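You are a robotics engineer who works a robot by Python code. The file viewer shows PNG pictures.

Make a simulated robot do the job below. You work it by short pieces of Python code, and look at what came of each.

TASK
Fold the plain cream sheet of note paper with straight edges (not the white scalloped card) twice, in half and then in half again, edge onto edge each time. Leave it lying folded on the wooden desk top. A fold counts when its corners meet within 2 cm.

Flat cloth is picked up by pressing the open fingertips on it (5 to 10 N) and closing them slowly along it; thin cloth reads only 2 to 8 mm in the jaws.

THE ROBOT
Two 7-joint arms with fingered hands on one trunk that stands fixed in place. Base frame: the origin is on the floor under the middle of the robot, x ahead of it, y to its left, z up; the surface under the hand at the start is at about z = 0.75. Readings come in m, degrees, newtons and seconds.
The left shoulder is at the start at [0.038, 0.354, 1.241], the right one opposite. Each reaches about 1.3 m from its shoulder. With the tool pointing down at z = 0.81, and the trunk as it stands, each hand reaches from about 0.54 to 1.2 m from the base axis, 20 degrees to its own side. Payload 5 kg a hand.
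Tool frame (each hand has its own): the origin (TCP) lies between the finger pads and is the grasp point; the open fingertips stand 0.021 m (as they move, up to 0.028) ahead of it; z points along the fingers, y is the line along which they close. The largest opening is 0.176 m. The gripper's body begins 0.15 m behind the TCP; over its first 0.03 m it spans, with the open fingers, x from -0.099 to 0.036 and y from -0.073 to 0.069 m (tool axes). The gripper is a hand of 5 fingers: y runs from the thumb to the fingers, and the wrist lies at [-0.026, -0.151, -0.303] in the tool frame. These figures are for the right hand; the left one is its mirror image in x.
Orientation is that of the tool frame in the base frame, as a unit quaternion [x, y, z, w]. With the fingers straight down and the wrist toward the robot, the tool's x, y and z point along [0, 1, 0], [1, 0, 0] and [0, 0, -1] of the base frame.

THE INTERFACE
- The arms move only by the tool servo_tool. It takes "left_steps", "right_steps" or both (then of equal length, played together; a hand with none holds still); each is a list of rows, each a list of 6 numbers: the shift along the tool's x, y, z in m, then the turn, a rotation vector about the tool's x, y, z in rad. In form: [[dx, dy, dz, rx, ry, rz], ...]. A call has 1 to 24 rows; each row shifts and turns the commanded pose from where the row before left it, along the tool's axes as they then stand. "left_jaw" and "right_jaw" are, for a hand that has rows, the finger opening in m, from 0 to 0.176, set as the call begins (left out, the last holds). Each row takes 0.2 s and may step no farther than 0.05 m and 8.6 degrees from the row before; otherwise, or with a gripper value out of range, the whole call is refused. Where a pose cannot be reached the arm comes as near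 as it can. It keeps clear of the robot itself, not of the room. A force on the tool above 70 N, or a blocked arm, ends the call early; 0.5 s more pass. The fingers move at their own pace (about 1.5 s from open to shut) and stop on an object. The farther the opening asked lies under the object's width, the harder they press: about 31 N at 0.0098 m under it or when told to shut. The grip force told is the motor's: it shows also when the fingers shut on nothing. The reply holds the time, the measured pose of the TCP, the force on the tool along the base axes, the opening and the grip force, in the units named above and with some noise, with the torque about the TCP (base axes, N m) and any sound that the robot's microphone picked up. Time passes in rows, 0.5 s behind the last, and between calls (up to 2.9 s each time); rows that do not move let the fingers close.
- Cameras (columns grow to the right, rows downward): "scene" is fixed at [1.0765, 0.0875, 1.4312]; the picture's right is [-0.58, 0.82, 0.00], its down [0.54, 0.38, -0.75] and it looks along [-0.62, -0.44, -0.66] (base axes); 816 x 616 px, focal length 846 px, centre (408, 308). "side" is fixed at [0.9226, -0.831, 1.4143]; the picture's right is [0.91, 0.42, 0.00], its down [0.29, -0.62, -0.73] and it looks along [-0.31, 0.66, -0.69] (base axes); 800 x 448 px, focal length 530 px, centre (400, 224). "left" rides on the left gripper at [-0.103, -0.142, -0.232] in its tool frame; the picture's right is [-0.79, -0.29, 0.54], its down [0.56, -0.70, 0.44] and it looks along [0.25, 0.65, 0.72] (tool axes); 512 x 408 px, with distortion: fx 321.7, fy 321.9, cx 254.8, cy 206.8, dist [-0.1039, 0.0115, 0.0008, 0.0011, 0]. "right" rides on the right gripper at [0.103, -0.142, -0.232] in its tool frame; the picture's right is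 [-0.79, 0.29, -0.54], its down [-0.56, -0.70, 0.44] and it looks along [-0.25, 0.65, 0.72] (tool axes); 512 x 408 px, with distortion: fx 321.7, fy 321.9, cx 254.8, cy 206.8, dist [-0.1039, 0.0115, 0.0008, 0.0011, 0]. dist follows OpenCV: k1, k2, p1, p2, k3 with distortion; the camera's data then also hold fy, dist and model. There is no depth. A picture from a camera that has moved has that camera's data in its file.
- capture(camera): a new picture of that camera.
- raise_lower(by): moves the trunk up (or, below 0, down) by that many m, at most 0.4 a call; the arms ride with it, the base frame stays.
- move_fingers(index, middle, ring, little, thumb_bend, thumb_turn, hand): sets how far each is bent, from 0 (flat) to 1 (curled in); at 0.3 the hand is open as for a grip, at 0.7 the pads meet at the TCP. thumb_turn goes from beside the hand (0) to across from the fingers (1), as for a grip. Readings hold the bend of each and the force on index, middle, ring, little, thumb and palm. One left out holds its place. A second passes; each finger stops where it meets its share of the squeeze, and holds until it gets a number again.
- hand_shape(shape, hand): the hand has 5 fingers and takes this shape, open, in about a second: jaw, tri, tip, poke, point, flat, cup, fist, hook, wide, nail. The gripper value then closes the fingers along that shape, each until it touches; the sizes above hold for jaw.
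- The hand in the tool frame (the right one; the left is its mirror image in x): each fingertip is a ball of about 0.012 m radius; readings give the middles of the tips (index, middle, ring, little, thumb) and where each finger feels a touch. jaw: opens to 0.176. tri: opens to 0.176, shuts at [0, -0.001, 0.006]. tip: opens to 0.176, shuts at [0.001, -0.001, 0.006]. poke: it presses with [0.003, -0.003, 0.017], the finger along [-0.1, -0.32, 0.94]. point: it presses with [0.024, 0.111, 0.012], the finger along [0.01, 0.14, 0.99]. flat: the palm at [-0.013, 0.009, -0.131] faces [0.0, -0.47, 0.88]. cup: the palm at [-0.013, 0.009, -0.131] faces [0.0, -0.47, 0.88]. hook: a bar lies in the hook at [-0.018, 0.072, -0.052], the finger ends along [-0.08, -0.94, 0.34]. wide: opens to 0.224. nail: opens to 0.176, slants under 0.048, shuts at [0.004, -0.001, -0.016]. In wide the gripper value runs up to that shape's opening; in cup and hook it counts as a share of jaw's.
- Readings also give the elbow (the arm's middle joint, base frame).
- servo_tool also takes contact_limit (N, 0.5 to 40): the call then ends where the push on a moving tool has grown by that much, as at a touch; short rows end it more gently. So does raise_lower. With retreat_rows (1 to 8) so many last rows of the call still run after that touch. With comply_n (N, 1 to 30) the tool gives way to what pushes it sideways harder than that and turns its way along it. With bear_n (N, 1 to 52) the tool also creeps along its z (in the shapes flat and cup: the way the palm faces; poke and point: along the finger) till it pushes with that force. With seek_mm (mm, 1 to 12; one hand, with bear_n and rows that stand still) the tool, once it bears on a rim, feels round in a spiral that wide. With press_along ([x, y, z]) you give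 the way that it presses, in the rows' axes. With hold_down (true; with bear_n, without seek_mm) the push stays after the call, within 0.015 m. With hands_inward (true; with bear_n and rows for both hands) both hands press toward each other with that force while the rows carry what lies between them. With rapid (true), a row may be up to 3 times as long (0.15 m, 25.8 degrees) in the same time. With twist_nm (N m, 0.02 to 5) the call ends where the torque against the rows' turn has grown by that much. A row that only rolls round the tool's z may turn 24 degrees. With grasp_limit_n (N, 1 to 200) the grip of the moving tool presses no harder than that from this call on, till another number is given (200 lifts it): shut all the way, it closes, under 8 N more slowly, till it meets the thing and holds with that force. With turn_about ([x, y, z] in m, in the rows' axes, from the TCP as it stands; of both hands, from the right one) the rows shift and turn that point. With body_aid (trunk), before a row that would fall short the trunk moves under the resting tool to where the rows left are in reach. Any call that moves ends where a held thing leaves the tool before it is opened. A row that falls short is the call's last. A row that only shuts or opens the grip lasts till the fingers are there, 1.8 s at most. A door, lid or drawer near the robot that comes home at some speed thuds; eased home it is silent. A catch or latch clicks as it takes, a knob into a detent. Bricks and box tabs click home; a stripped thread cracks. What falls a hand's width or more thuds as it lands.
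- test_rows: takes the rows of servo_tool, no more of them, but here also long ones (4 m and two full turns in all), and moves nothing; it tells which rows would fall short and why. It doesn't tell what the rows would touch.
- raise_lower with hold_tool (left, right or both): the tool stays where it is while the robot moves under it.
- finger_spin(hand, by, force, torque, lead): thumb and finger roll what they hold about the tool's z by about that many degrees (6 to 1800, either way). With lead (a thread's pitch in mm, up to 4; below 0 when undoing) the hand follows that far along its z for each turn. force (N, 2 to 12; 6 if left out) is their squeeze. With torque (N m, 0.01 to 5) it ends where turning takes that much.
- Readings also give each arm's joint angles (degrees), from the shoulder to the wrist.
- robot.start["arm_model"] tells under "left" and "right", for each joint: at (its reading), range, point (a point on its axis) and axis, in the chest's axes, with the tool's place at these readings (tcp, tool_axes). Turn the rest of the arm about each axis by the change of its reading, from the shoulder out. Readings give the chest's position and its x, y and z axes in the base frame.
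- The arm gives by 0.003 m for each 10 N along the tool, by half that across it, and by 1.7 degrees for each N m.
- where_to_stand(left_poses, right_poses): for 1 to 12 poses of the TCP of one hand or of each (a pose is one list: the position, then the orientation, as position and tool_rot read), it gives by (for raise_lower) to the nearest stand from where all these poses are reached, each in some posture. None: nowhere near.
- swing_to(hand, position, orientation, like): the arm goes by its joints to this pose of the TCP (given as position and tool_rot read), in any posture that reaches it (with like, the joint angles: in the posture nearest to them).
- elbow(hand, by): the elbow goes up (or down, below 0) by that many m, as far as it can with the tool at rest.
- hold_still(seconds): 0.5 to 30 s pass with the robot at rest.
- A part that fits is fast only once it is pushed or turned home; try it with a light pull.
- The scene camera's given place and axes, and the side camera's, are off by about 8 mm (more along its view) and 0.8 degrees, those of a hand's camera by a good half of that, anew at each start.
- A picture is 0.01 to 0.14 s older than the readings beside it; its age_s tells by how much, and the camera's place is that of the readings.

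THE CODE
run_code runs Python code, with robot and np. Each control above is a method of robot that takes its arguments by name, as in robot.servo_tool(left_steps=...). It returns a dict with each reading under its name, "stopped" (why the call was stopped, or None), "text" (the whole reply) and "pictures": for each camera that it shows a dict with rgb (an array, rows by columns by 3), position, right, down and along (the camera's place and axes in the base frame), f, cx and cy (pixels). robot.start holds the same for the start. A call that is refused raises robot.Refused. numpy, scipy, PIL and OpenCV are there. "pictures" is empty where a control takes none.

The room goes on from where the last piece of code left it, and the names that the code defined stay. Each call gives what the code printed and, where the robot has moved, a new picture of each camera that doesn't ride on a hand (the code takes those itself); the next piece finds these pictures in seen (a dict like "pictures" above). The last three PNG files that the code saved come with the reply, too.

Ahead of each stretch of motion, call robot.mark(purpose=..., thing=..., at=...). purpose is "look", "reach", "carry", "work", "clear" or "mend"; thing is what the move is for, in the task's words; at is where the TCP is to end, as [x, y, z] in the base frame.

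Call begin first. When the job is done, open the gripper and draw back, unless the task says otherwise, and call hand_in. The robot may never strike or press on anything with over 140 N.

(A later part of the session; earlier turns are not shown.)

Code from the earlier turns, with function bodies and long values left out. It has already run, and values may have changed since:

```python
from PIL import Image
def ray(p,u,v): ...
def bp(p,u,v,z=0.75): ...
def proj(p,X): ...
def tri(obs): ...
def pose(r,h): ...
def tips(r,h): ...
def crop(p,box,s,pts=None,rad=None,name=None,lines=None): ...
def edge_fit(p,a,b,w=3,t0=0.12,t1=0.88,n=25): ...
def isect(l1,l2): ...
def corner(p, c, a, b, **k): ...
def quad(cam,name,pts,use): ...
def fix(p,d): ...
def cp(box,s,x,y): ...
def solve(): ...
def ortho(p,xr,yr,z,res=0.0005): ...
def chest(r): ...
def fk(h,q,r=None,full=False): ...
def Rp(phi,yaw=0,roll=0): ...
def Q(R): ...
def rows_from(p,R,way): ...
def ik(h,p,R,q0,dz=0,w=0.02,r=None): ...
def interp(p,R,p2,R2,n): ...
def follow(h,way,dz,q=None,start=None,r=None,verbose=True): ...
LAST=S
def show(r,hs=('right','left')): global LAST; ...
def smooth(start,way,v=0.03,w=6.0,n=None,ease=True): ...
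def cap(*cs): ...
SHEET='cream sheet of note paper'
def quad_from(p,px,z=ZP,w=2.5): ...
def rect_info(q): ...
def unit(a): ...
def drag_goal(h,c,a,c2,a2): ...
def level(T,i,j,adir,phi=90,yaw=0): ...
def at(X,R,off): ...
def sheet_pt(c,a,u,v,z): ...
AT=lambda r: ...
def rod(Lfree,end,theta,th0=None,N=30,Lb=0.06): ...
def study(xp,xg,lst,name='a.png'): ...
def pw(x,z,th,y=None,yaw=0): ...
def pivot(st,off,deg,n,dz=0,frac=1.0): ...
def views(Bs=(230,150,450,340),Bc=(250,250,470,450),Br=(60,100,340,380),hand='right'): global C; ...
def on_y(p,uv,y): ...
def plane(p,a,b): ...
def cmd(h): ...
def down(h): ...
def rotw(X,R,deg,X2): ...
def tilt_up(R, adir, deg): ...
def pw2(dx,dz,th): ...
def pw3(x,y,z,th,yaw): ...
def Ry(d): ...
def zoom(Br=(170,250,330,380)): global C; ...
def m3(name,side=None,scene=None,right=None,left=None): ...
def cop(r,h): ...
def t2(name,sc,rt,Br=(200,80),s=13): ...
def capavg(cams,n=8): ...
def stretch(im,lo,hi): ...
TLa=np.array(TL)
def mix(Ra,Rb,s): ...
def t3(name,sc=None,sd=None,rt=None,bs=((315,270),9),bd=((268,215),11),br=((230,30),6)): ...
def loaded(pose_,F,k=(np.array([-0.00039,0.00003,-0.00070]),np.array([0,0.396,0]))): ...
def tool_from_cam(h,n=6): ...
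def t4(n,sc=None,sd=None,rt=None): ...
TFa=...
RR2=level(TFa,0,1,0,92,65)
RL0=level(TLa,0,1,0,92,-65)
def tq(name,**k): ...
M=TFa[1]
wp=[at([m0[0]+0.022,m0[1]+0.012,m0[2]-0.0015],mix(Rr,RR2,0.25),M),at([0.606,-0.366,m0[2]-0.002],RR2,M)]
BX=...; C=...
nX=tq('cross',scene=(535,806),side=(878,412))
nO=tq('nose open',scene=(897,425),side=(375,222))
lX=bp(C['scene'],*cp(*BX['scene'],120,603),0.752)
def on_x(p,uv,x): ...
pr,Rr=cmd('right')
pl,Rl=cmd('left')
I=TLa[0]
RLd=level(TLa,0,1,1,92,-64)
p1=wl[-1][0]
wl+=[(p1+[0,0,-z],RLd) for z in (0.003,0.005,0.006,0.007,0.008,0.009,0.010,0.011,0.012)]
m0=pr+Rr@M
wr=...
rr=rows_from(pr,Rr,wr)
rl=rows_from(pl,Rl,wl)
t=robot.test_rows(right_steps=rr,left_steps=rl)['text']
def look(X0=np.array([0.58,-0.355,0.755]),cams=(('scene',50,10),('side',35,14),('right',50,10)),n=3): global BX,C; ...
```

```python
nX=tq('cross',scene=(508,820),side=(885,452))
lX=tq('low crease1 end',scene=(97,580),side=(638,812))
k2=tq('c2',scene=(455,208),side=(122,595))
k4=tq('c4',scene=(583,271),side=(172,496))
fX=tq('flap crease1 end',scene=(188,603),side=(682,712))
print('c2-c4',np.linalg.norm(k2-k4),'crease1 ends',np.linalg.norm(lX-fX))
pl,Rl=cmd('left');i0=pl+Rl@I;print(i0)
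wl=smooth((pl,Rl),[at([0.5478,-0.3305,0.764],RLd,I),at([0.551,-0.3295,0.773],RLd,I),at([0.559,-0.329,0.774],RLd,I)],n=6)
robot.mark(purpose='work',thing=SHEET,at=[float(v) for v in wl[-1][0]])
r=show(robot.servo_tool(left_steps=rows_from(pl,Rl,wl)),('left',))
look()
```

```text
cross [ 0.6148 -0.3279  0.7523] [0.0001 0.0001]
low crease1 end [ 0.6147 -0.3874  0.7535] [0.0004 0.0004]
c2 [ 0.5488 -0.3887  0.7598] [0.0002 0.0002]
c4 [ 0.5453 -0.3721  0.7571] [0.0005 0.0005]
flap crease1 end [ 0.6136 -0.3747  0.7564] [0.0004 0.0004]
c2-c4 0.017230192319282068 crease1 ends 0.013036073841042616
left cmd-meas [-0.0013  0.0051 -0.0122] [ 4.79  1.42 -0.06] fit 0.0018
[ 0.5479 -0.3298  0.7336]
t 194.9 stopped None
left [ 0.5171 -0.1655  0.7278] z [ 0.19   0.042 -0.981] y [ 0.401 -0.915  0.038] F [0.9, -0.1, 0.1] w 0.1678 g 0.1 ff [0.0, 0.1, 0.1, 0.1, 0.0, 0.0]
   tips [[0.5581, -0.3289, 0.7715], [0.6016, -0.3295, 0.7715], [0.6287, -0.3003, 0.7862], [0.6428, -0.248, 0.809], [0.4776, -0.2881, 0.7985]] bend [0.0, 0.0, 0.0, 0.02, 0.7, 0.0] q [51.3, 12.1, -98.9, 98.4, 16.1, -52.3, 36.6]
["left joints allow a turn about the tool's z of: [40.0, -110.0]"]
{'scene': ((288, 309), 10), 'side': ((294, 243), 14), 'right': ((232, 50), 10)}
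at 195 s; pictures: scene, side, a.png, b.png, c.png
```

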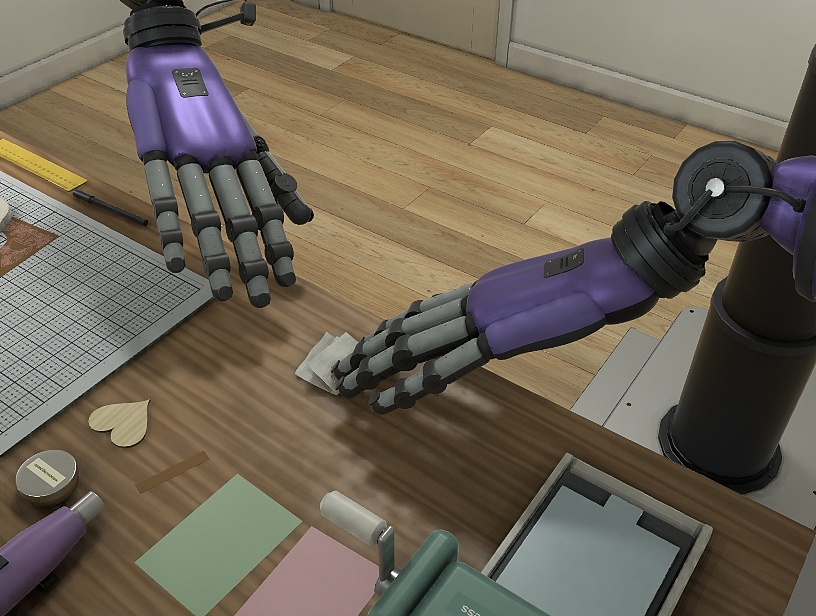

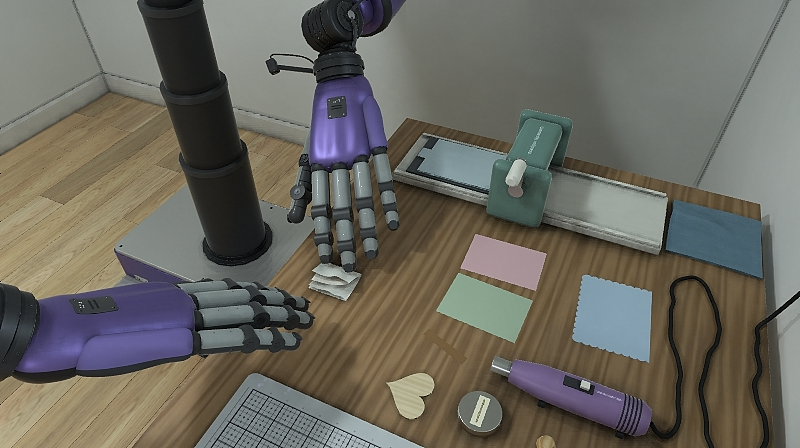

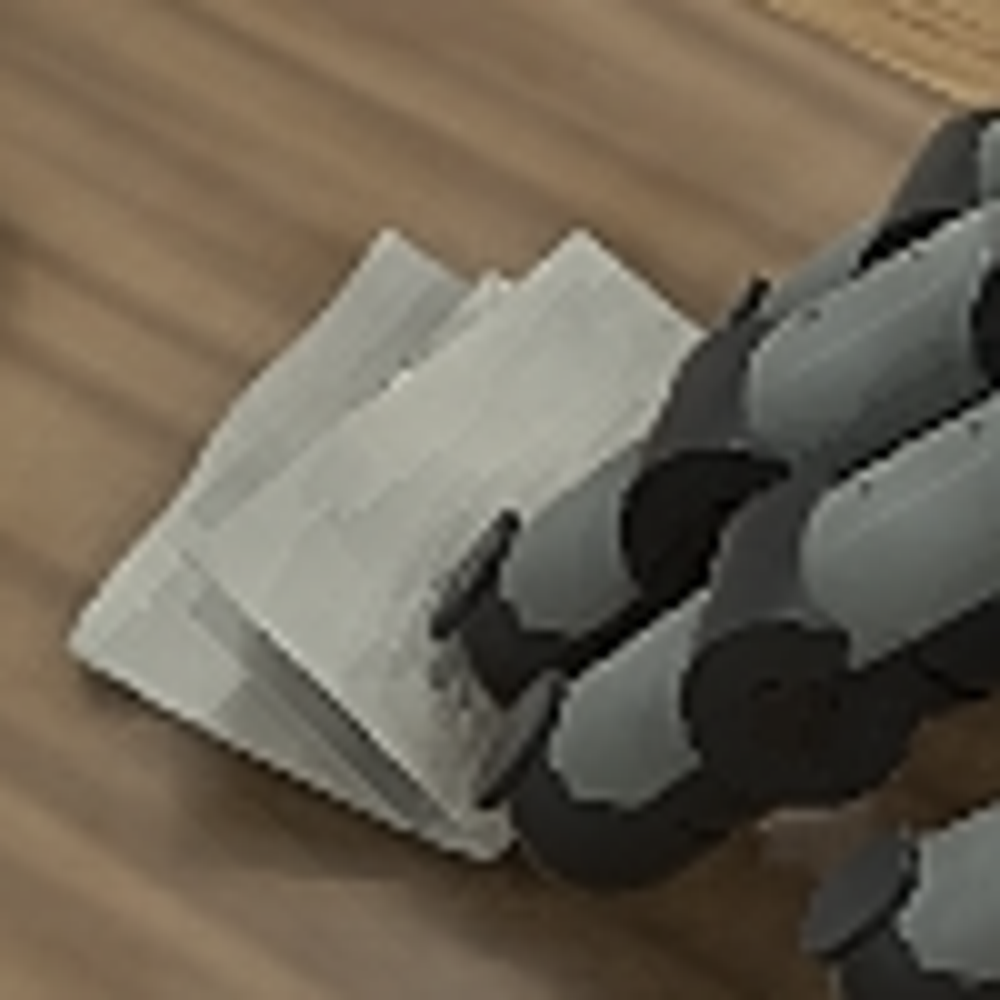

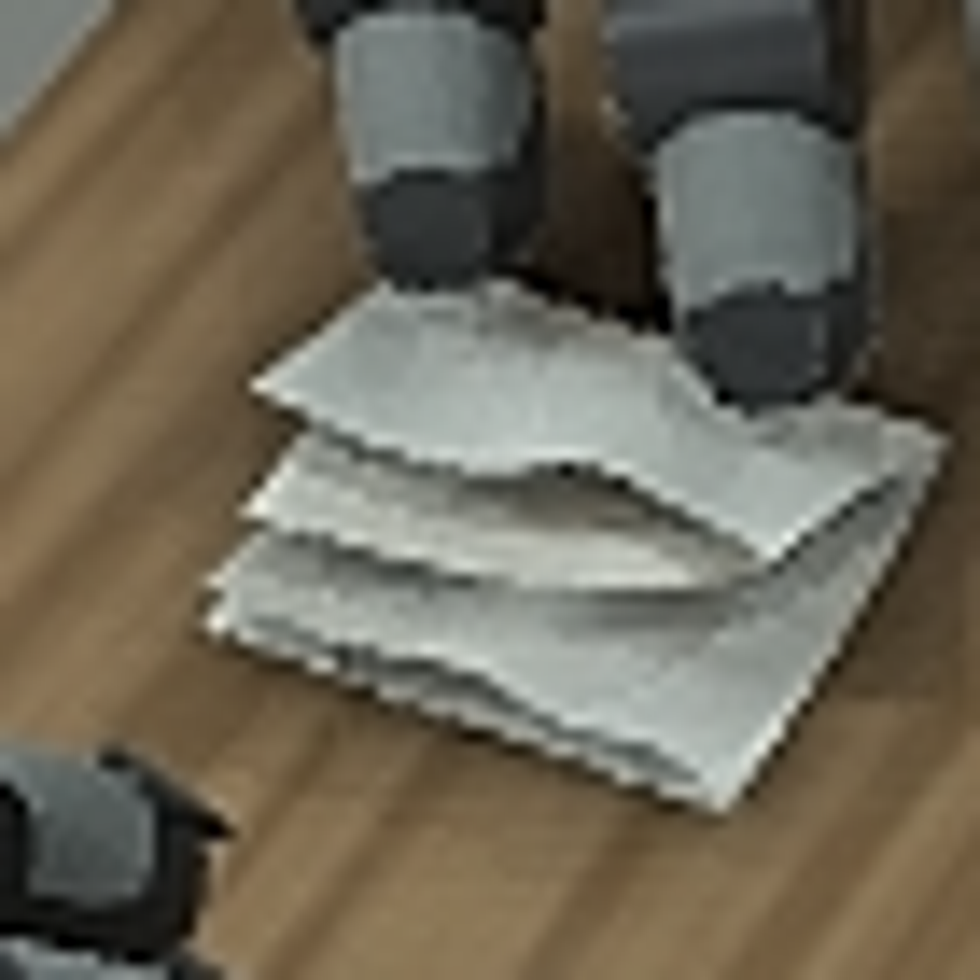

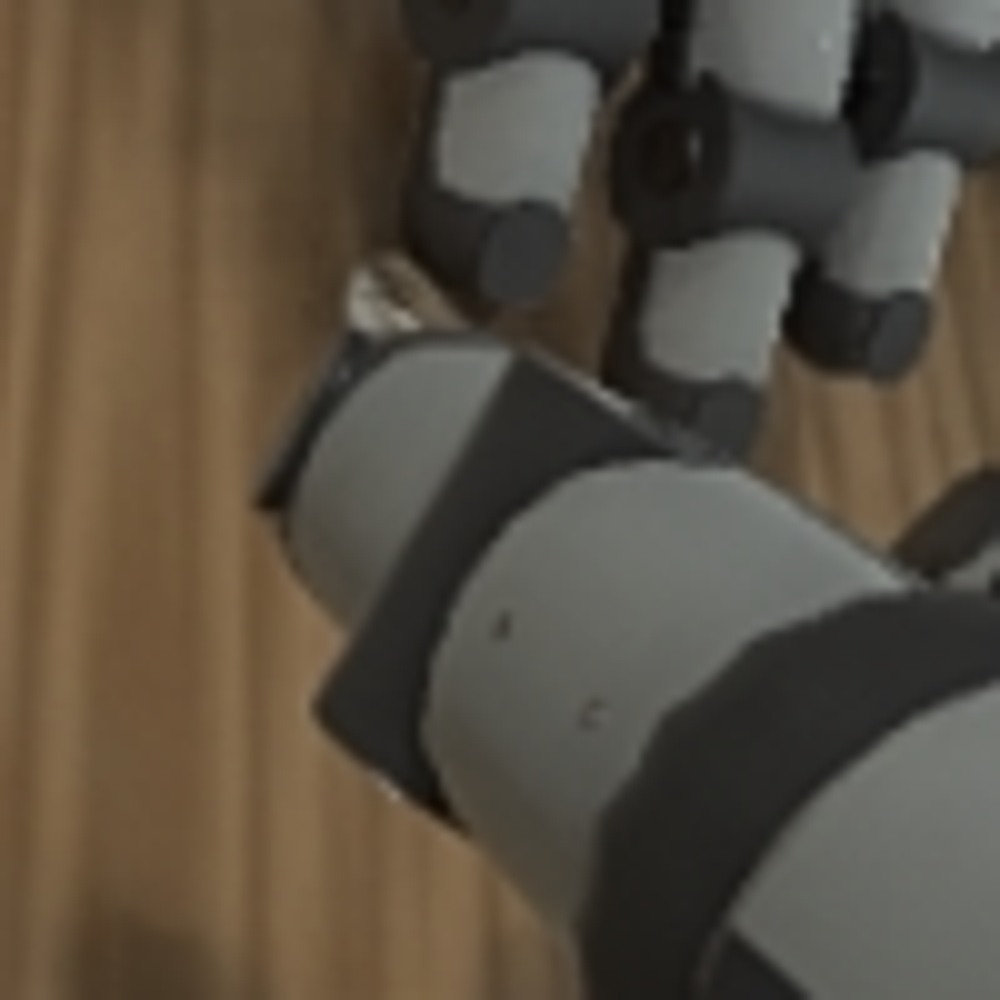

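```python
nX=tq('cross',scene=(500,862),side=(950,440))
lX=tq('low crease1 end',scene=(66,645),side=(722,815))
k2=tq('c2',scene=(388,227),side=(205,582))
k3=tq('c3',scene=(493,270),side=(243,513))
k4=tq('c4',scene=(581,227),side=(250,385))
fX=tq('flap crease1 end',scene=(172,540),side=(768,570))
k1=bp(C['side'],*cp(*BX['side'],203,628),0.751);print('c1',k1)
print('c1-c4',np.linalg.norm(k1-k4),'c2-c4',np.linalg.norm(k2-k4),'crease1 ends',np.linalg.norm(lX-fX))
```

```text
cross [ 0.6213 -0.3239  0.7536] [0.0001 0.0001]
low crease1 end [ 0.6238 -0.3838  0.7532] [0. 0.]
c2 [ 0.5608 -0.3881  0.7669] [0.0002 0.0002]
c3 [ 0.5575 -0.3755  0.7642] [0. 0.]
c4 [ 0.5535 -0.3652  0.7737] [0.0001 0.0001]
flap crease1 end [ 0.6223 -0.3676  0.7778] [0.0005 0.0005]
c1 [ 0.5551 -0.3833  0.751 ]
c1-c4 0.029046429595418838 c2-c4 0.024917964393398117 crease1 ends 0.02950989682232543
at 195 s; pictures: none, as the robot has not moved
```

```python
def dab(X,R,off=None,h='left',depth=0.028,hold=4,zh=0.779,back=np.array([0,0.002,0]),pre=True,end=None):
    off=TLa[0] if off is None else off
    p,Rc_=cmd(h);c0=p+Rc_@off;X=np.array(X,float)
    top=np.array([X[0],X[1],zh])+back
    way=[]
    if pre and c0[2]<zh-0.002: way+=[at([c0[0],c0[1],zh],Rc_,off)]
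    st=way[-1] if way else (p,Rc_)
    way+=smooth(st,[at(top,R,off)],v=0.012,w=5,ease=False)
    way+=[at([X[0],X[1]+back[1]*0.5,0.770],R,off),at([X[0],X[1],0.7625],R,off)]
    way+=[at([X[0],X[1],0.7625-depth*s],R,off) for s in [0.25,0.6,0.9]+[1.0]*hold]
    way+=[at([X[0],X[1],z],R,off) for z in (0.7625-depth*0.55,0.760,0.772)]+[at(top,R,off)]
    rows=rows_from(p,Rc_,way);print(len(rows),'rows')
    robot.mark(purpose='work',thing=SHEET,at=[float(v) for v in at([X[0],X[1],0.7625],R,off)[0]])
    return show(robot.servo_tool(**{h+'_steps':rows}),(h,))
RLd=level(TLa,0,1,2.3,92,-63)
r=dab([0.566,-0.335],RLd,hold=10)
look()
```

```text
left cmd-meas [ 0.0001 -0.0005  0.0004] [-0.77 -0.28  0.29] fit 0.0011
21 rows
t 200.0 stopped None
left [ 0.5219 -0.1704  0.733 ] z [ 0.193  0.047 -0.98 ] y [ 0.422 -0.906  0.04 ] F [-1.3, 0.7, 0.0] w 0.0 g 0.1 ff [0.0, 0.1, 0.0, 0.0, 0.0, 0.0]
   tips [[0.5662, -0.3347, 0.7776], [0.6093, -0.3326, 0.7779], [0.6363, -0.3027, 0.7917], [0.6492, -0.2501, 0.8147], [0.485, -0.2939, 0.8034]] bend [0.0, 0.0, 0.0, 0.02, 0.7, 0.0] q [51.6, 11.3, -98.7, 98.2, 15.8, -53.8, 37.7]
["left joints allow a turn about the tool's z of: [40.0, -110.0]"]
{'scene': ((288, 309), 10), 'side': ((294, 243), 14), 'right': ((232, 50), 10)}
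at 200 s; pictures: scene, side, a.png, b.png, c.png
```

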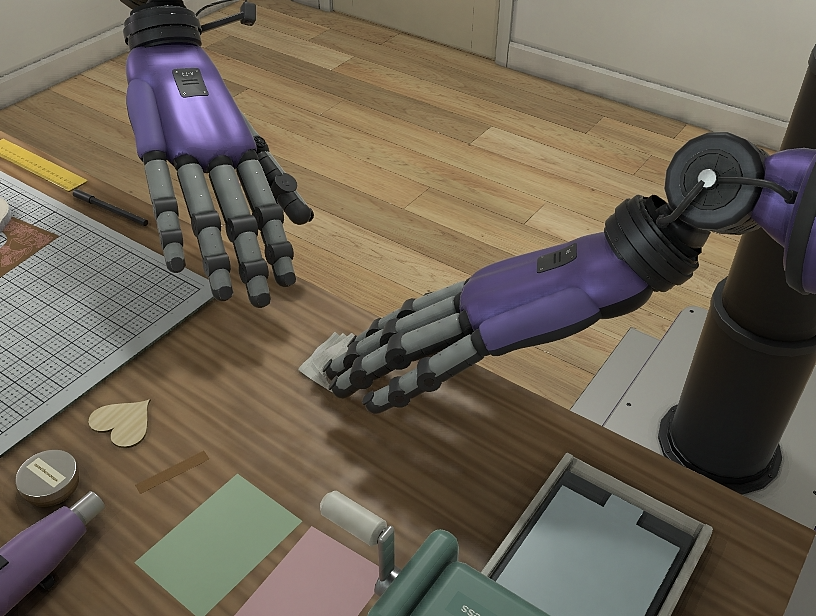

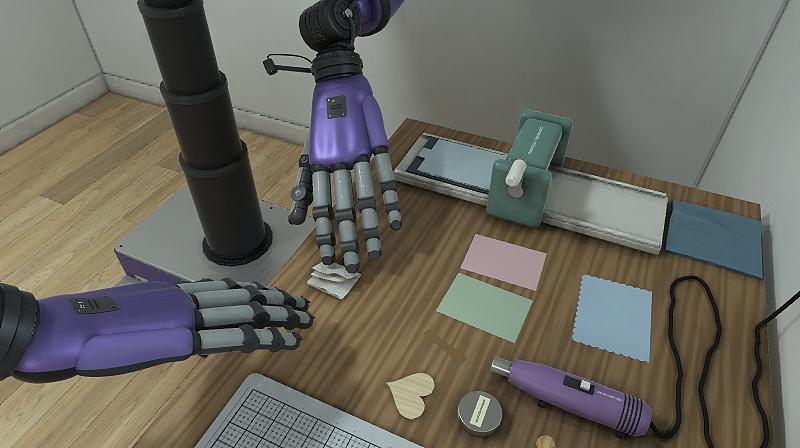

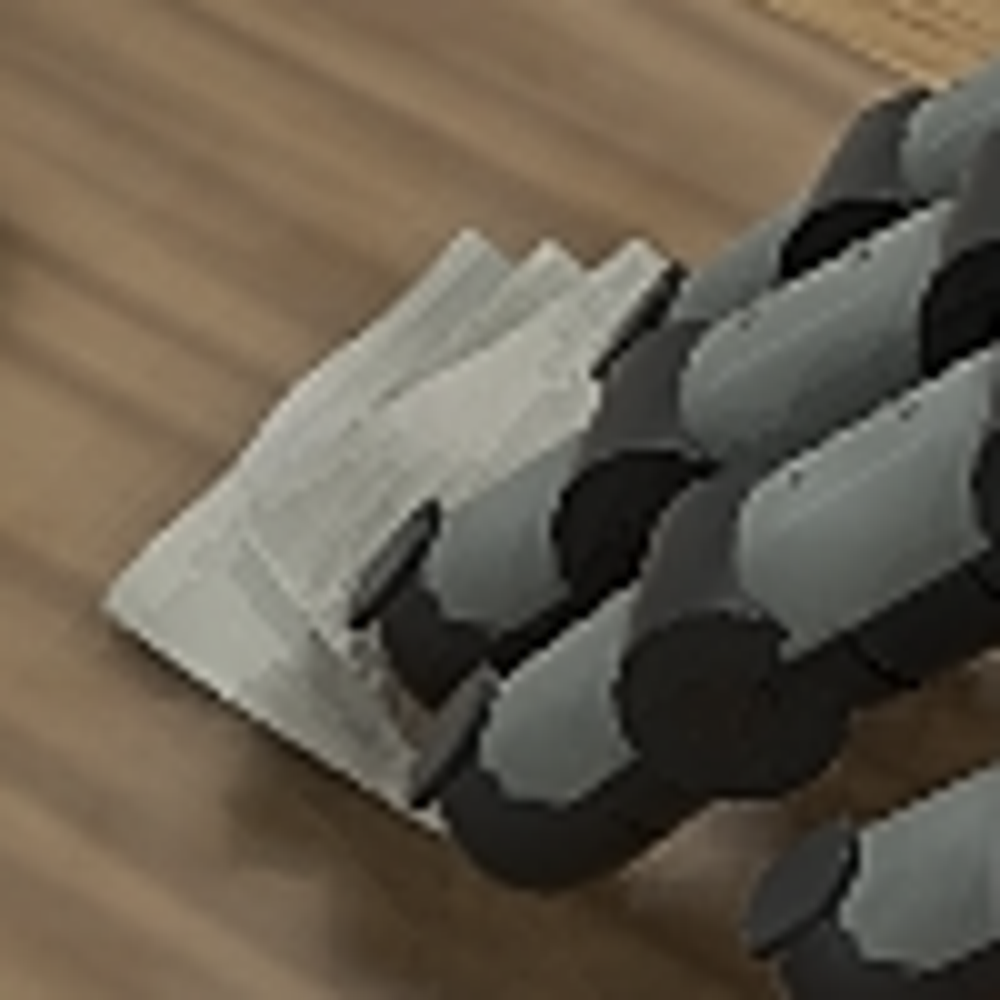

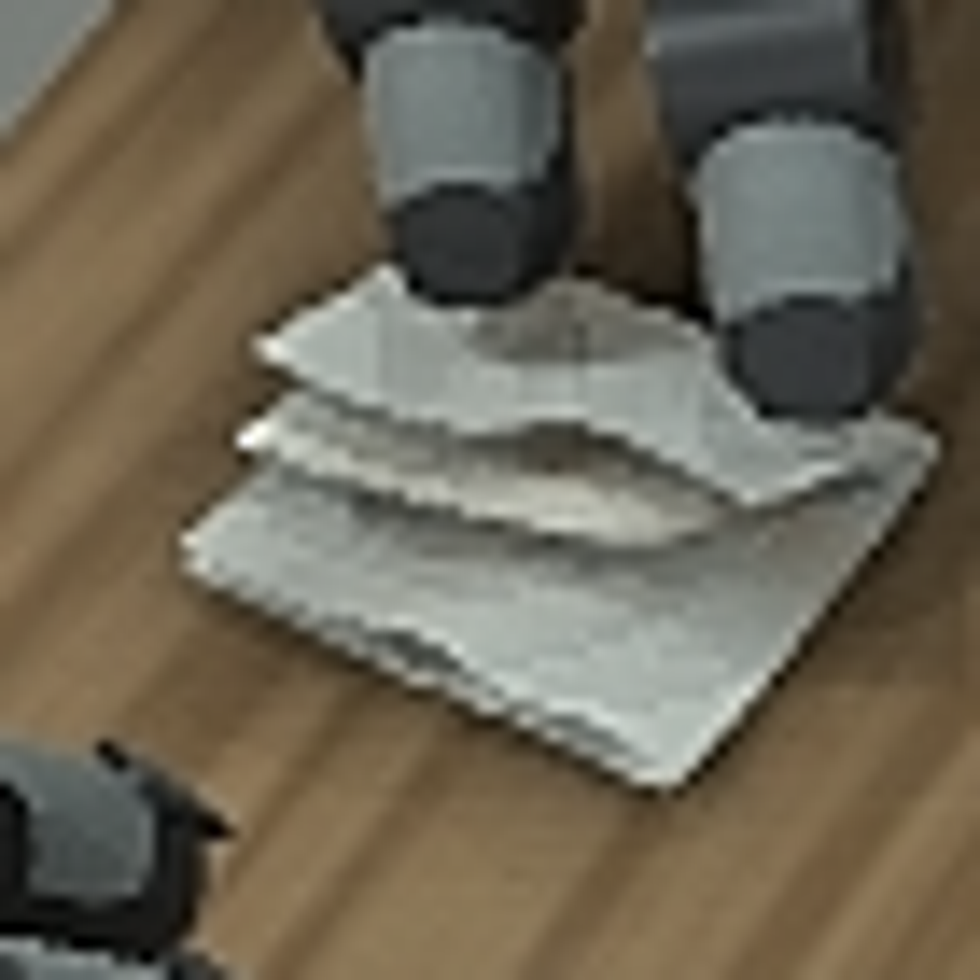

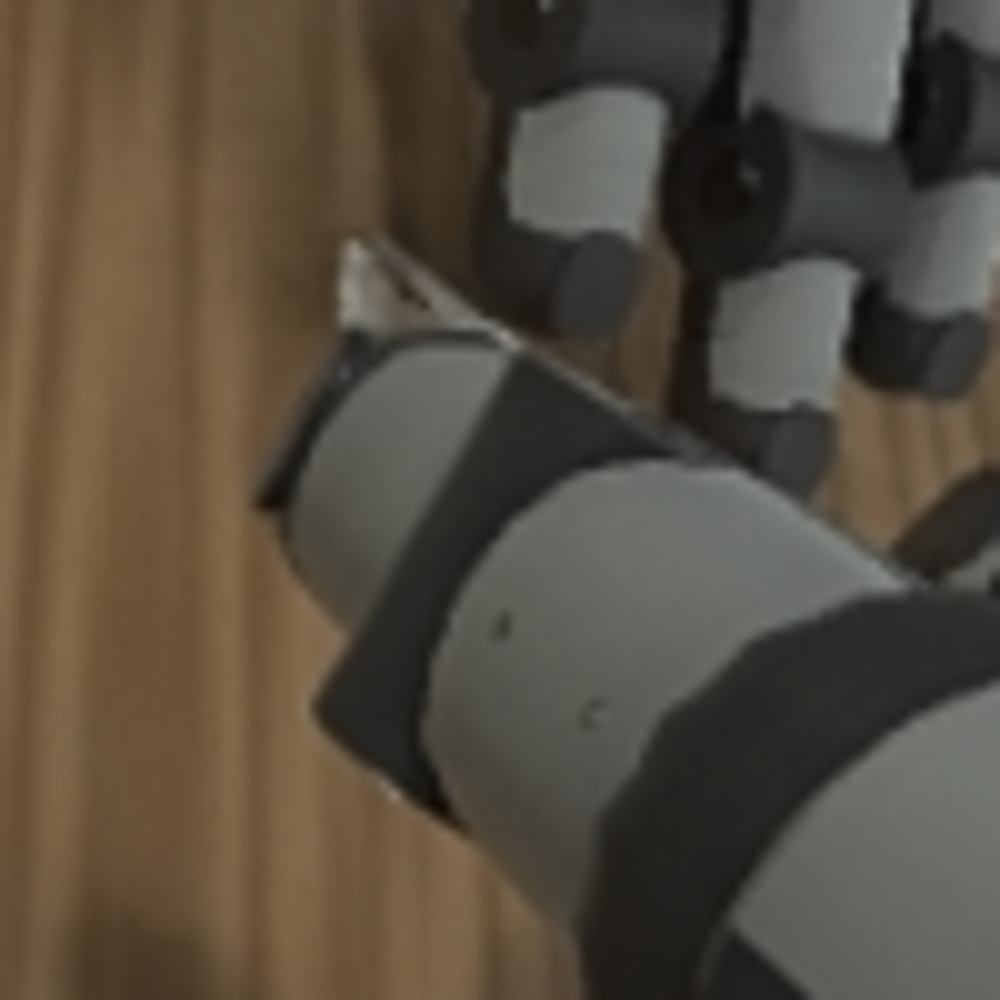

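```python
lX=tq('low crease1 end',scene=(103,602),side=(662,793))
k2=tq('c2',scene=(470,227),side=(178,545))
k3=tq('c3',scene=(546,238),side=(234,440))
k4=tq('c4',scene=(636,237),side=(254,346))
fX=tq('flap crease1 end',scene=(238,520),side=(757,505))
nX=bp(C['side'],*cp(*BX['side'],942,440),0.7525);print('cross',nX)
k1=bp(C['side'],*cp(*BX['side'],183,572),0.751);print('c1',k1)
print('c1-c4',np.linalg.norm(k1-k4),'c2-c4',np.linalg.norm(k2-k4),'crease1 ends',np.linalg.norm(lX-fX))
print('flap crease-1 edge',[on_x(C['side'],cp(*BX['side'],*uv),fX[0]+0.001).round(4) for uv in [(757,505),(810,490),(850,470),(890,455),(940,437)]])
im=crop(C['side'],(300,250,368,305),15);Image.fromarray(stretch(im,60,235)).save('a.png')
im=crop(C['right'],(258,62,300,95),24);Image.fromarray(stretch(im,20,220)).save('b.png')
```

```text
low crease1 end [ 0.6166 -0.3844  0.7539] [0.0001 0.0001]
c2 [ 0.5531 -0.3825  0.7638] [0. 0.]
c3 [ 0.5539 -0.3703  0.7695] [0.0001 0.0001]
c4 [ 0.5506 -0.3595  0.7732] [0.0002 0.0002]
flap crease1 end [ 0.6179 -0.3618  0.7807] [0.0006 0.0006]
cross [ 0.62   -0.3235  0.7525]
c1 [ 0.5485 -0.377   0.751 ]
c1-c4 0.028296442948017166 c2-c4 0.024907741242829403 crease1 ends 0.03507946661480446
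flap crease-1 edge [array([ 0.6189, -0.3627,  0.7815]), array([ 0.6189, -0.3515,  0.7723]), array([ 0.6189, -0.3426,  0.7665]), array([ 0.6189, -0.3336,  0.7597]), array([ 0.6189, -0.322 ,  0.7509])]
at 200 s; pictures: a.png, b.png
```

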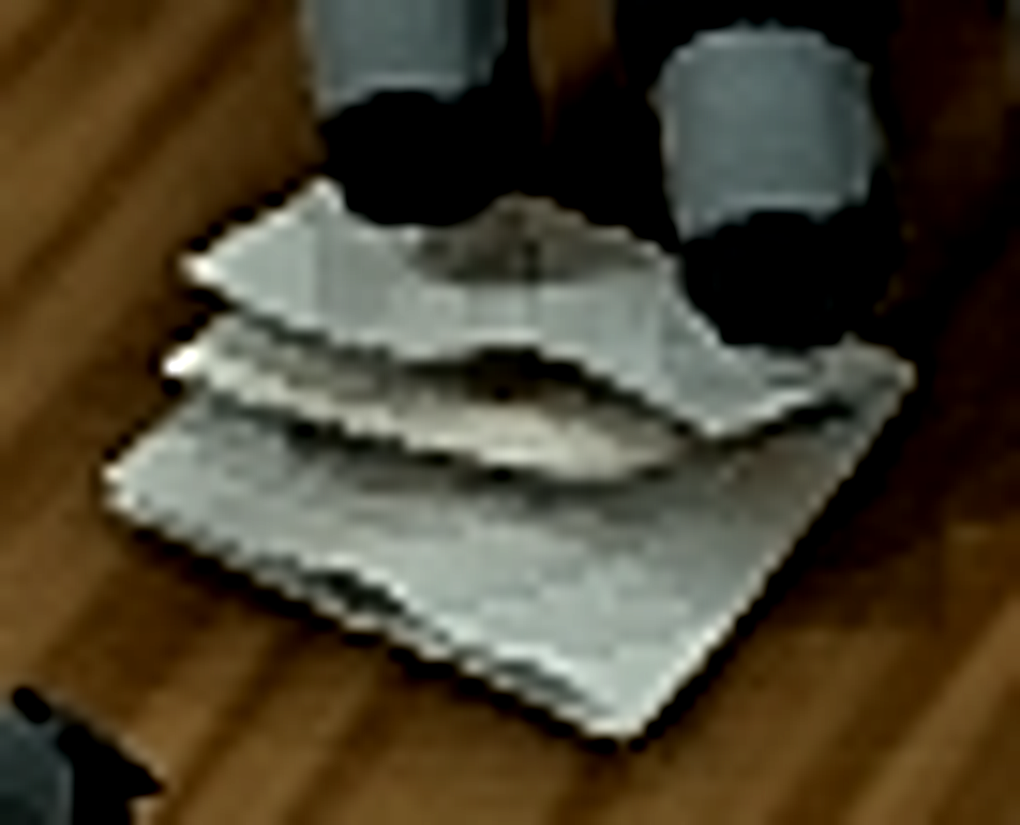

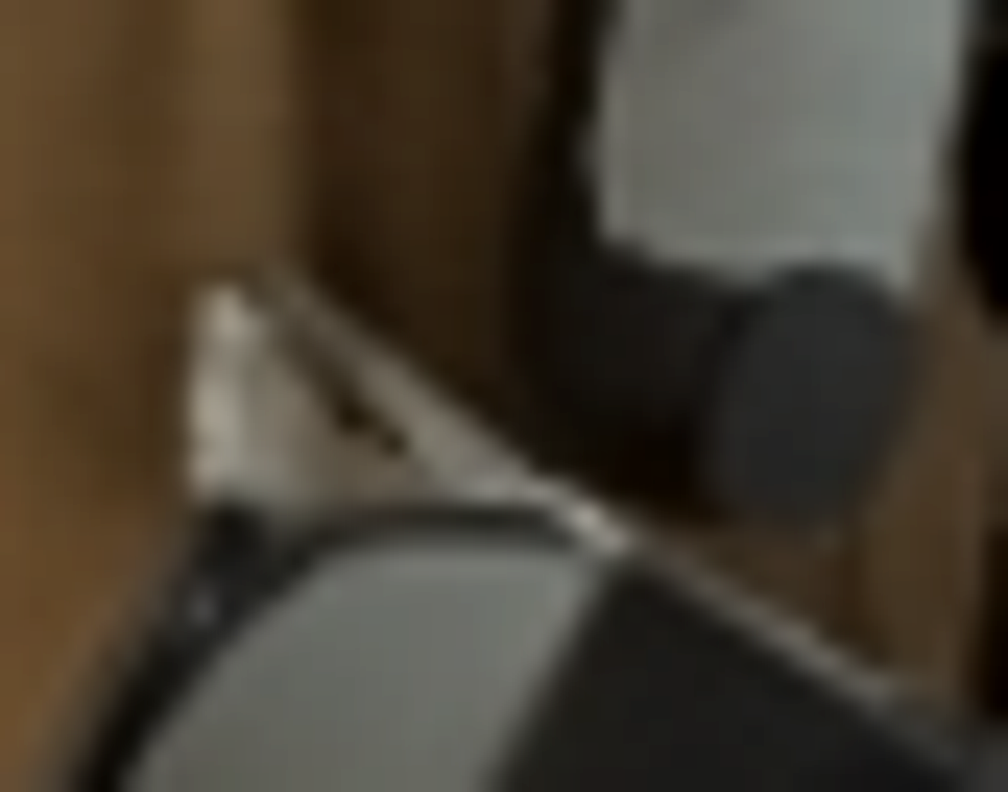

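```python
from scipy.optimize import minimize
L=12.;TY=np.radians(22)
def nodes(x):
    # x: y0,z0 of lower edge, 9 link angles; chain runs from lower edge (+u) to the fold and back
    a=x[2:];P=np.zeros((10,2));P[0]=x[:2]
    for i in range(9): P[i+1]=P[i]+L*np.array([np.cos(a[i]),np.sin(a[i])])
    return P
def mat(P,s):
    i=min(int(s//L),8);f=s/L-i;return P[i]*(1-f)+P[i+1]*f
def solve(x,rest,extra,bias):
    def E(x):
        d=np.diff(x[2:])-rest;e=np.where(np.abs(d)<TY,0.5*d*d,TY*np.abs(d)-0.5*TY*TY+0.01*(np.abs(d)-TY)**2)
        return e.sum()+bias*(x[7]-x[6])+2e-5*nodes(x)[:,1].sum()
    def ineq(x):
        P=nodes(x);lo=P[:6];g=list(P[:,1])
        for q in P[6:]: g.append(q[1]-np.interp(q[0],lo[:,0],lo[:,1])-0.3 if np.all(np.diff(lo[:,0])>0) else q[1])
        return np.array(g)
    cons=[{'type':'ineq','fun':ineq}]+extra
    r=minimize(E,x,constraints=cons,method='SLSQP',options={'maxiter':300,'ftol':1e-11});x=r.x
    d=np.diff(x[2:])-rest;rest=rest+np.sign(d)*np.maximum(np.abs(d)-TY,0)
    return x,rest
def run(cl,path,repress=None,c=12):
    bias=np.radians(c)
    rest=np.zeros(8);rest[4]=np.pi-np.radians(36-c)
    x=np.r_[0,0,np.zeros(5),np.ones(4)*(np.pi-0.3)]
    ucl=60-cl
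    clamp=[{'type':'eq','fun':lambda x:np.r_[mat(nodes(x),ucl)-[ucl,0],mat(nodes(x),60+cl)-[ucl+0.1,0.5]]}]
    x,rest=solve(x,rest,clamp,bias);n0=nodes(x)[5].copy()
    for a,b in zip([n0]+path[:-1],path):
        for s in np.linspace(0.2,1,5):
            T=np.array(a)*(1-s)+np.array(b)*s
            x,rest=solve(x,rest,clamp+[{'type':'eq','fun':lambda x,T=T:nodes(x)[5]-T}],bias)
    held=np.degrees(np.diff(x[2:])).round()
    if repress is not None:
        for h in np.linspace(nodes(x)[6,1],repress,6):
            x,rest=solve(x,rest,clamp+[{'type':'ineq','fun':lambda x,h=h:h-nodes(x)[[5,6],1]}],bias)
    xf,_=solve(x,rest,[{'type':'eq','fun':lambda x:np.r_[x[0]]}],bias);P=nodes(xf)
    print('clamp',cl,'start',n0.round(1),'end',path[-1],'repress',repress,'\n  held',held,'\n  rest',np.degrees(rest).round(),'tip gap',(P[9]-P[0]).round(1),np.linalg.norm(P[9]-P[0]).round(1),'height',P[:,1].max().round(1))
for cl in (36,46):
    for path in ([(57,8),(55,10)],[(56.5,8.5),(52.5,11.5)],[(56,10),(52,14)],[(56,9),(49,13)]):
        for rp in (None,3.):
            try: run(cl,path,rp)
            except Exception as e: print(e)
```

```text
clamp 36 start [60. -0.] end (55, 10) repress None 
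  held [   0.   35.    0.  -54.  178.   52.    7. -757.] 
  rest [   0.   13.    0.  -32.  156.   30.    0. -751.] tip gap [24.3 29.8] 38.4 height 30.9
clamp 36 start [60. -0.] end (55, 10) repress 3.0 
  held [   0.   35.    0.  -54.  178.   52.    7. -757.] 
  rest [   0.   13.    0.  -32.  156.   30.    0. -751.] tip gap [24.3 29.8] 38.4 height 30.9
clamp 36 start [60. -0.] end (52.5, 11.5) repress None 
  held [   0.   43.   -0.  -67.  178.   69.    0. -762.] 
  rest [   0.   21.    0.  -45.  156.   47.    0. -740.] tip gap [20.6 23.8] 31.5 height 26.5
clamp 36 start [60. -0.] end (52.5, 11.5) repress 3.0 
  held [   0.   43.   -0.  -67.  178.   69.    0. -762.] 
  rest [   0.   21.    0.  -44.  156.   47.    0. -740.] tip gap [20.3 23.2] 30.8 height 26.0
clamp 36 start [60. -0.] end (52, 14) repress None 
  held [   0.   49.   -6.  -60.  178.   57.   13. -880.] 
  rest [   0.   27.   -2.  -38.  156.   35.    3. -880.] tip gap [42.  14.4] 44.4 height 20.5
clamp 36 start [60. -0.] end (52, 14) repress 3.0 
  held [   0.   49.   -6.  -60.  178.   57.   13. -880.] 
  rest [  0.  27.  -2. -31. 157.  30.   3. -31.] tip gap [22.5 23.3] 32.4 height 29.9
clamp 36 start [60. -0.] end (49, 13) repress None 
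  held [  -0.   52.    0.  -83.  178.   84.    0. -771.] 
  rest [   0.   30.    0.  -61.  156.   62.    0. -749.] tip gap [20.8 21.6] 30.0 height 26.2
clamp 36 start [60. -0.] end (49, 13) repress 3.0 
  held [  -0.   52.    0.  -83.  178.   84.    0. -771.] 
  rest [   0.   29.    0.  -43.  157.   46.    0. -749.] tip gap [21.  21.2] 29.8 height 27.4
clamp 46 start [59.7  3.7] end (55, 10) repress None 
  held [     -696.     12611.    -23422.      9429. -37929778. -10149878.  96993275. -48925704.] 
  rest [     -688.     12595.    -23400.      9447. -37929757. -10149894.  96993253. -48925687.] tip gap [22.6  7.4] 23.8 height 16.5
clamp 46 start [59.7  3.7] end (55, 10) repress 3.0 
  held [     -696.     12611.    -23422.      9429. -37929778. -10149878.  96993275. -48925704.] 
  rest [     -653.     12595.    -23375.      9360. -37929771. -10149816.  96993332. -48925770.] tip gap [  5.6 -10.6] 12.0 height 12.0
clamp 46 start [59.7  3.7] end (52.5, 11.5) repress None 
  held [  11.   -4.   12.   40. -154.  281. -263.  928.] 
  rest [   0.    0.    0.   24. -132.  259. -241.  906.] tip gap [44.6 12.9] 46.4 height 12.9
clamp 46 start [59.7  3.7] end (52.5, 11.5) repress 3.0 
  held [  11.   -4.   12.   40. -154.  281. -263.  928.] 
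  rest [  82.    6.   27.  -98. -133.  291. -241. 1003.] tip gap [-10.9 -13. ] 17.0 height 23.7
clamp 46 start [59.7  3.7] end (52, 14) repress None 
  held [ -0.   0.  14.  55.  89.  68.  -0. -40.] 
  rest [  0.   0.   0.  33. 111.  46.   0. -18.] tip gap [14.7 20.3] 25.0 height 20.3
clamp 46 start [59.7  3.7] end (52, 14) repress 3.0 
  held [ -0.   0.  14.  55.  89.  68.  -0. -40.] 
  rest [  0.   0.   0.  33. 144.  38.   0. -18.] tip gap [12.2  0.3] 12.2 height 9.8
clamp 46 start [59.7  3.7] end (49, 13) repress None 
  held [ 150.  360. -635.  280. -131.  271.  803. -763.] 
  rest [ 128.  338. -613.  258. -109.  249.  825. -778.] tip gap [-4.8 -6. ] 7.6 height 11.9
clamp 46 start [59.7  3.7] end (49, 13) repress 3.0 
  held [ 150.  360. -635.  280. -131.  271.  803. -763.] 
  rest [ 128.  338. -624.  258. -109.  257.  825. -778.] tip gap [-4.4 -5.5] 7.1 height 12.0
at 200 s; pictures: none, as the robot has not moved
```

```python
def relax(x,rest,pen,bias):
    x0=x.copy()
    def E(x):
        d=np.diff(x[2:])-rest;a=np.abs(d)
        e=np.where(a<TY,0.5*d*d,TY*a-0.5*TY*TY+0.005*(a-TY)**2).sum()+bias*(x[7]-x[6])
        P=nodes(x);e+=1e-4*P[:,1].sum()+0.5*(np.minimum(P[:,1],0)**2).sum()
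        o=np.argsort(P[:6,0]);e+=0.5*(np.minimum(P[6:,1]-np.interp(P[6:,0],P[o,0],P[o,1])-0.5,0)**2).sum()
        return e+pen(P)+0.002*((x[2:]-x0[2:])**2).sum()
    x=minimize(E,x,method='BFGS',options={'gtol':1e-5,'maxiter':200}).x
    d=np.diff(x[2:])-rest
    return x,rest+np.sign(d)*np.maximum(np.abs(d)-TY,0)
def nodes(x):
    a=x[2:];return x[:2]+np.vstack([[0,0],np.cumsum(L*np.stack([np.cos(a),np.sin(a)],1),0)])
def free(x,rest,bias):
    for _ in range(3): x,_r=relax(x,rest,lambda P:0.01*P[0,0]**2,bias)
    P=nodes(x);return '%s %.1f h%.0f'%((P[9]-P[0]).round(0),np.linalg.norm(P[9]-P[0]),P[:,1].max())
def run(cl,path,c=12):
    bias=np.radians(c);rest=np.zeros(8);rest[4]=np.pi-np.radians(36-c)
    x=np.r_[0,0,np.zeros(5),np.ones(4)*(np.pi-0.6)];u=60-cl
    for h in np.linspace(cl*0.55,0.6,6):
        x,rest=relax(x,rest,lambda P:0.5*(((mat(P,u)-[u,0])**2).sum()+(mat(P,60+cl)[1]-h)**2),bias)
    top=mat(nodes(x),60+cl).copy();clamp=lambda P:0.5*(((mat(P,u)-[u,0])**2).sum()+((mat(P,60+cl)-top)**2).sum())
    n0=nodes(x)[5].copy()
    for a,b in zip([n0]+path[:-1],path):
        for s in np.linspace(0.2,1,5):
            T=np.array(a)*(1-s)+np.array(b)*s
            x,rest=relax(x,rest,lambda P:clamp(P)+0.5*((P[5]-T)**2).sum(),bias)
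    print('clamp',cl,'start',n0.round(1),'end',path[-1],'held',np.degrees(np.diff(x[2:])).round(),'free',free(x,rest,bias))
    x,rest=relax(x,rest,clamp,bias)
    for h in (12,9,6,4,2.5,1):
        x,rest=relax(x,rest,lambda P:clamp(P)+0.5*(np.maximum(P[[5,6],1]-h,0)**2).sum(),bias)
        if h in(6,2.5,1): print('    pressed to',h,'rest',np.degrees(rest).round(),'free',free(x,rest,bias))
for cl in (36,45):
    for path in ([(57.5,8),(55,10)],[(56.5,8.5),(52.5,11.5)],[(56,10),(52,14)],[(56,8),(52,9)]):
        run(cl,path)
```

```text
clamp 36 start [59.7  2.8] end (55, 10) held [  0.  -0.   3.  50. 108.  53.  -0. -33.] free [13. 15.] 19.8 h15
    pressed to 6 rest [  0.   0.   0.  28. 130.  31.   0. -11.] free [13. 15.] 19.8 h15
    pressed to 2.5 rest [  0.   0.   0.  28. 145.  31.   0. -11.] free [12.  3.] 12.2 h9
    pressed to 1 rest [  0.   0.   0.  28. 152.  25.   0. -11.] free [12.  1.] 11.6 h8
clamp 36 start [59.7  2.8] end (52.5, 11.5) held [  0.  -0.   3.  64.  88.  67.  -0. -41.] free [12. 15.] 19.4 h16
    pressed to 6 rest [  0.   0.   0.  42. 128.  45.   0. -19.] free [12.  1.] 11.9 h12
    pressed to 2.5 rest [  0.   0.   0.  34. 145.  33.   0. -19.] free [12.  0.] 11.8 h9
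    pressed to 1 rest [  0.   0.   0.  29. 152.  25.   0. -19.] free [12.  2.] 11.8 h8
clamp 36 start [59.7  2.8] end (52, 14) held [  0.  -0.  14.  53.  94.  63.  -0. -45.] free [14. 20.] 24.6 h20
    pressed to 6 rest [  0.   0.   0.  31. 128.  41.   0. -23.] free [13. 11.] 16.6 h13
    pressed to 2.5 rest [  0.   0.   0.  31. 145.  34.   0. -23.] free [12.  2.] 12.2 h9
    pressed to 1 rest [  0.   0.   0.  29. 152.  25.   0. -23.] free [12.  3.] 12.1 h8
clamp 36 start [59.7  2.8] end (52, 9) held [  0.  -0.  -4.  69.  84.  71.  -0. -39.] free [11. 12.] 16.5 h16
    pressed to 6 rest [  0.   0.   0.  47. 128.  49.   0. -17.] free [12.  1.] 11.8 h13
    pressed to 2.5 rest [  0.   0.   0.  34. 145.  33.   0. -17.] free [12.  0.] 11.7 h9
    pressed to 1 rest [  0.   0.   0.  29. 152.  25.   0. -17.] free [12.  2.] 11.7 h8
clamp 45 start [59.7  3.4] end (55, 10) held [  1.  -2.   3.  50. 104.  55.   0. -22.] free [13. 15.] 20.0 h15
    pressed to 6 rest [  0.   0.   0.  28. 128.  33.   0.   0.] free [13. 13.] 18.2 h13
    pressed to 2.5 rest [  0.   0.   0.  28. 145.  33.   0.   0.] free [12.  0.] 12.4 h9
    pressed to 1 rest [  0.   0.   0.  28. 152.  25.   0.   0.] free [12.  0.] 11.7 h8
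clamp 45 start [59.7  3.4] end (52.5, 11.5) held [  1.  -1.   3.  64.  83.  69.  -0. -31.] free [12. 15.] 19.5 h16
    pressed to 6 rest [  0.   0.   0.  42. 128.  47.   0.  -9.] free [12.  1.] 12.3 h13
    pressed to 2.5 rest [  0.   0.   0.  35. 145.  32.   0.  -9.] free [12.  0.] 11.6 h10
    pressed to 1 rest [  0.   0.   0.  29. 152.  24.   0.  -9.] free [12.  0.] 11.5 h8
clamp 45 start [59.7  3.4] end (52, 14) held [  0.  -0.  14.  53.  90.  66.  -0. -37.] free [15. 20.] 24.7 h20
    pressed to 6 rest [  0.   0.   0.  31. 128.  44.   0. -15.] free [13.  8.] 14.7 h13
    pressed to 2.5 rest [  0.   0.   0.  31. 145.  33.   0. -15.] free [12.  1.] 12.0 h9
    pressed to 1 rest [  0.   0.   0.  30. 152.  24.   0. -15.] free [11.  2.] 11.5 h8
clamp 45 start [59.7  3.4] end (52, 9) held [ 20. -33.  12.  64.  81.  72.   3. -19.] free [14. 17.] 22.0 h17
    pressed to 6 rest [  0. -11.   0.  42. 128.  49.   0.   0.] free [13.  2.] 13.0 h13
    pressed to 2.5 rest [  0. -11.   0.  35. 145.  33.   0.   0.] free [12.  2.] 12.0 h10
    pressed to 1 rest [  0. -11.   0.  28. 152.  25.   0.   0.] free [12.  2.] 11.9 h8
at 200 s; pictures: none, as the robot has not moved
```

```python
RR4=level(TFa,0,1,-3,92,62);RLe=level(TLa,0,1,-3,92,-68)
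pr,Rr=cmd('right');pl,Rl=cmd('left')
wp=[at([0.602,-0.385,0.808],mix(Rr,RR4,0.7),M),at([0.6045,-0.356,0.799],RR4,M),at([0.6045,-0.3555,0.788],RR4,M),at([0.6045,-0.3605,0.775],RR4,M),at([0.6045,-0.3635,0.7625],RR4,M)]
wr=smooth((pr,Rr),wp[:2],n=7)+smooth(wp[1],wp[2:],n=6,ease=False)
p1=wr[-1][0]
wr+=[(p1+[0,-0.0001*k,-0.001*k],RR4) for k in (4,8,12,14)]
wl=smooth((pl,Rl),[at([0.5655,-0.325,0.783],Rl,I),at([0.564,-0.283,0.782],RLe,I)],n=8)
wl+=[wl[-1]]*(len(wr)-len(wl))
rr=rows_from(pr,Rr,wr);rl=rows_from(pl,Rl,wl)
t=robot.test_rows(right_steps=rr,left_steps=rl)['text'];print(t[:500])
if t.startswith('every'):
    robot.mark(purpose='reach',thing=SHEET,at=[float(v) for v in p1])
    r=show(robot.servo_tool(right_steps=rr,left_steps=rl))
    print(cop(LAST,'right'))
    look(cams=(('scene',50,10),('side',35,14),('left',55,9)))
```

```text
right cmd-meas [-0.0001  0.0009 -0.0016] [ 0.38 -0.29 -0.07] fit 0.0006
left cmd-meas [0.0006 0.0008 0.001 ] [ 0.13 -0.19 -0.35] fit 0.0009
every row is in reach
left fingertips at the last pose, as now bent (base frame): [[0.564, -0.284, 0.782], [0.607, -0.286, 0.782], [0.636, -0.259, 0.797], [0.654, -0.207, 0.819], [0.486, -0.236, 0.807]]
right fingertips at the last pose, as now bent (base frame): [[0.56, -0.363, 0.748], [0.604, -0.366, 0.747], [0.63, -0.395, 0.762], [0.643, -0.446, 0.788], [0.478, -0.402, 0.774]]
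t 203.9 stopped None
right [ 0.5176 -0.5224  0.7067] z [ 0.21  -0.008 -0.978] y [0.432 0.898 0.085] F [-2.9, -0.9, 10.3] w 0.0002 g 0.1 ff [0.0, 0.1, 0.0, 0.0, 0.1, 0.0]
   tips [[0.5631, -0.3601, 0.7617], [0.6074, -0.3629, 0.7617], [0.6324, -0.3931, 0.7735], [0.6459, -0.4458, 0.7979], [0.4805, -0.4014, 0.7829]] bend [0.0, 0.0, 0.0, 0.0, 0.7, 0.0] q [-2.7, 70.6, -36.2, 102.5, 101.1, -23.4, -74.9]
left [ 0.5333 -0.1201  0.7362] z [ 0.197  0.017 -0.98 ] y [ 0.343 -0.938  0.053] F [-0.2, 1.3, 0.6] w 0.0 g 0.0 ff [0.0, 0.1, 0.1, 0.0, 0.0, 0.1]
   tips [[0.5635, -0.287, 0.7831], [0.6066, -0.2886, 0.7835], [0.636, -0.2608, 0.7969], [0.6533, -0.2092, 0.8192], [0.4859, -0.2391, 0.8082]] bend [0.0, 0.0, 0.0, 0.02, 0.7, 0.0] q [54.5, 18.0, -100.2, 101.7, 19.5, -46.9, 32.8]
["left joints allow a turn about the tool's z of: [30.0, -130.0]", "right joints allow a turn about the tool's z of: [10.0, -210.0]"]
[ 0.5728 -0.3759]
{'scene': ((288, 309), 10), 'side': ((294, 243), 14), 'left': ((166, 47), 9)}
at 204 s; pictures: scene, side, a.png, b.png, c.png
```

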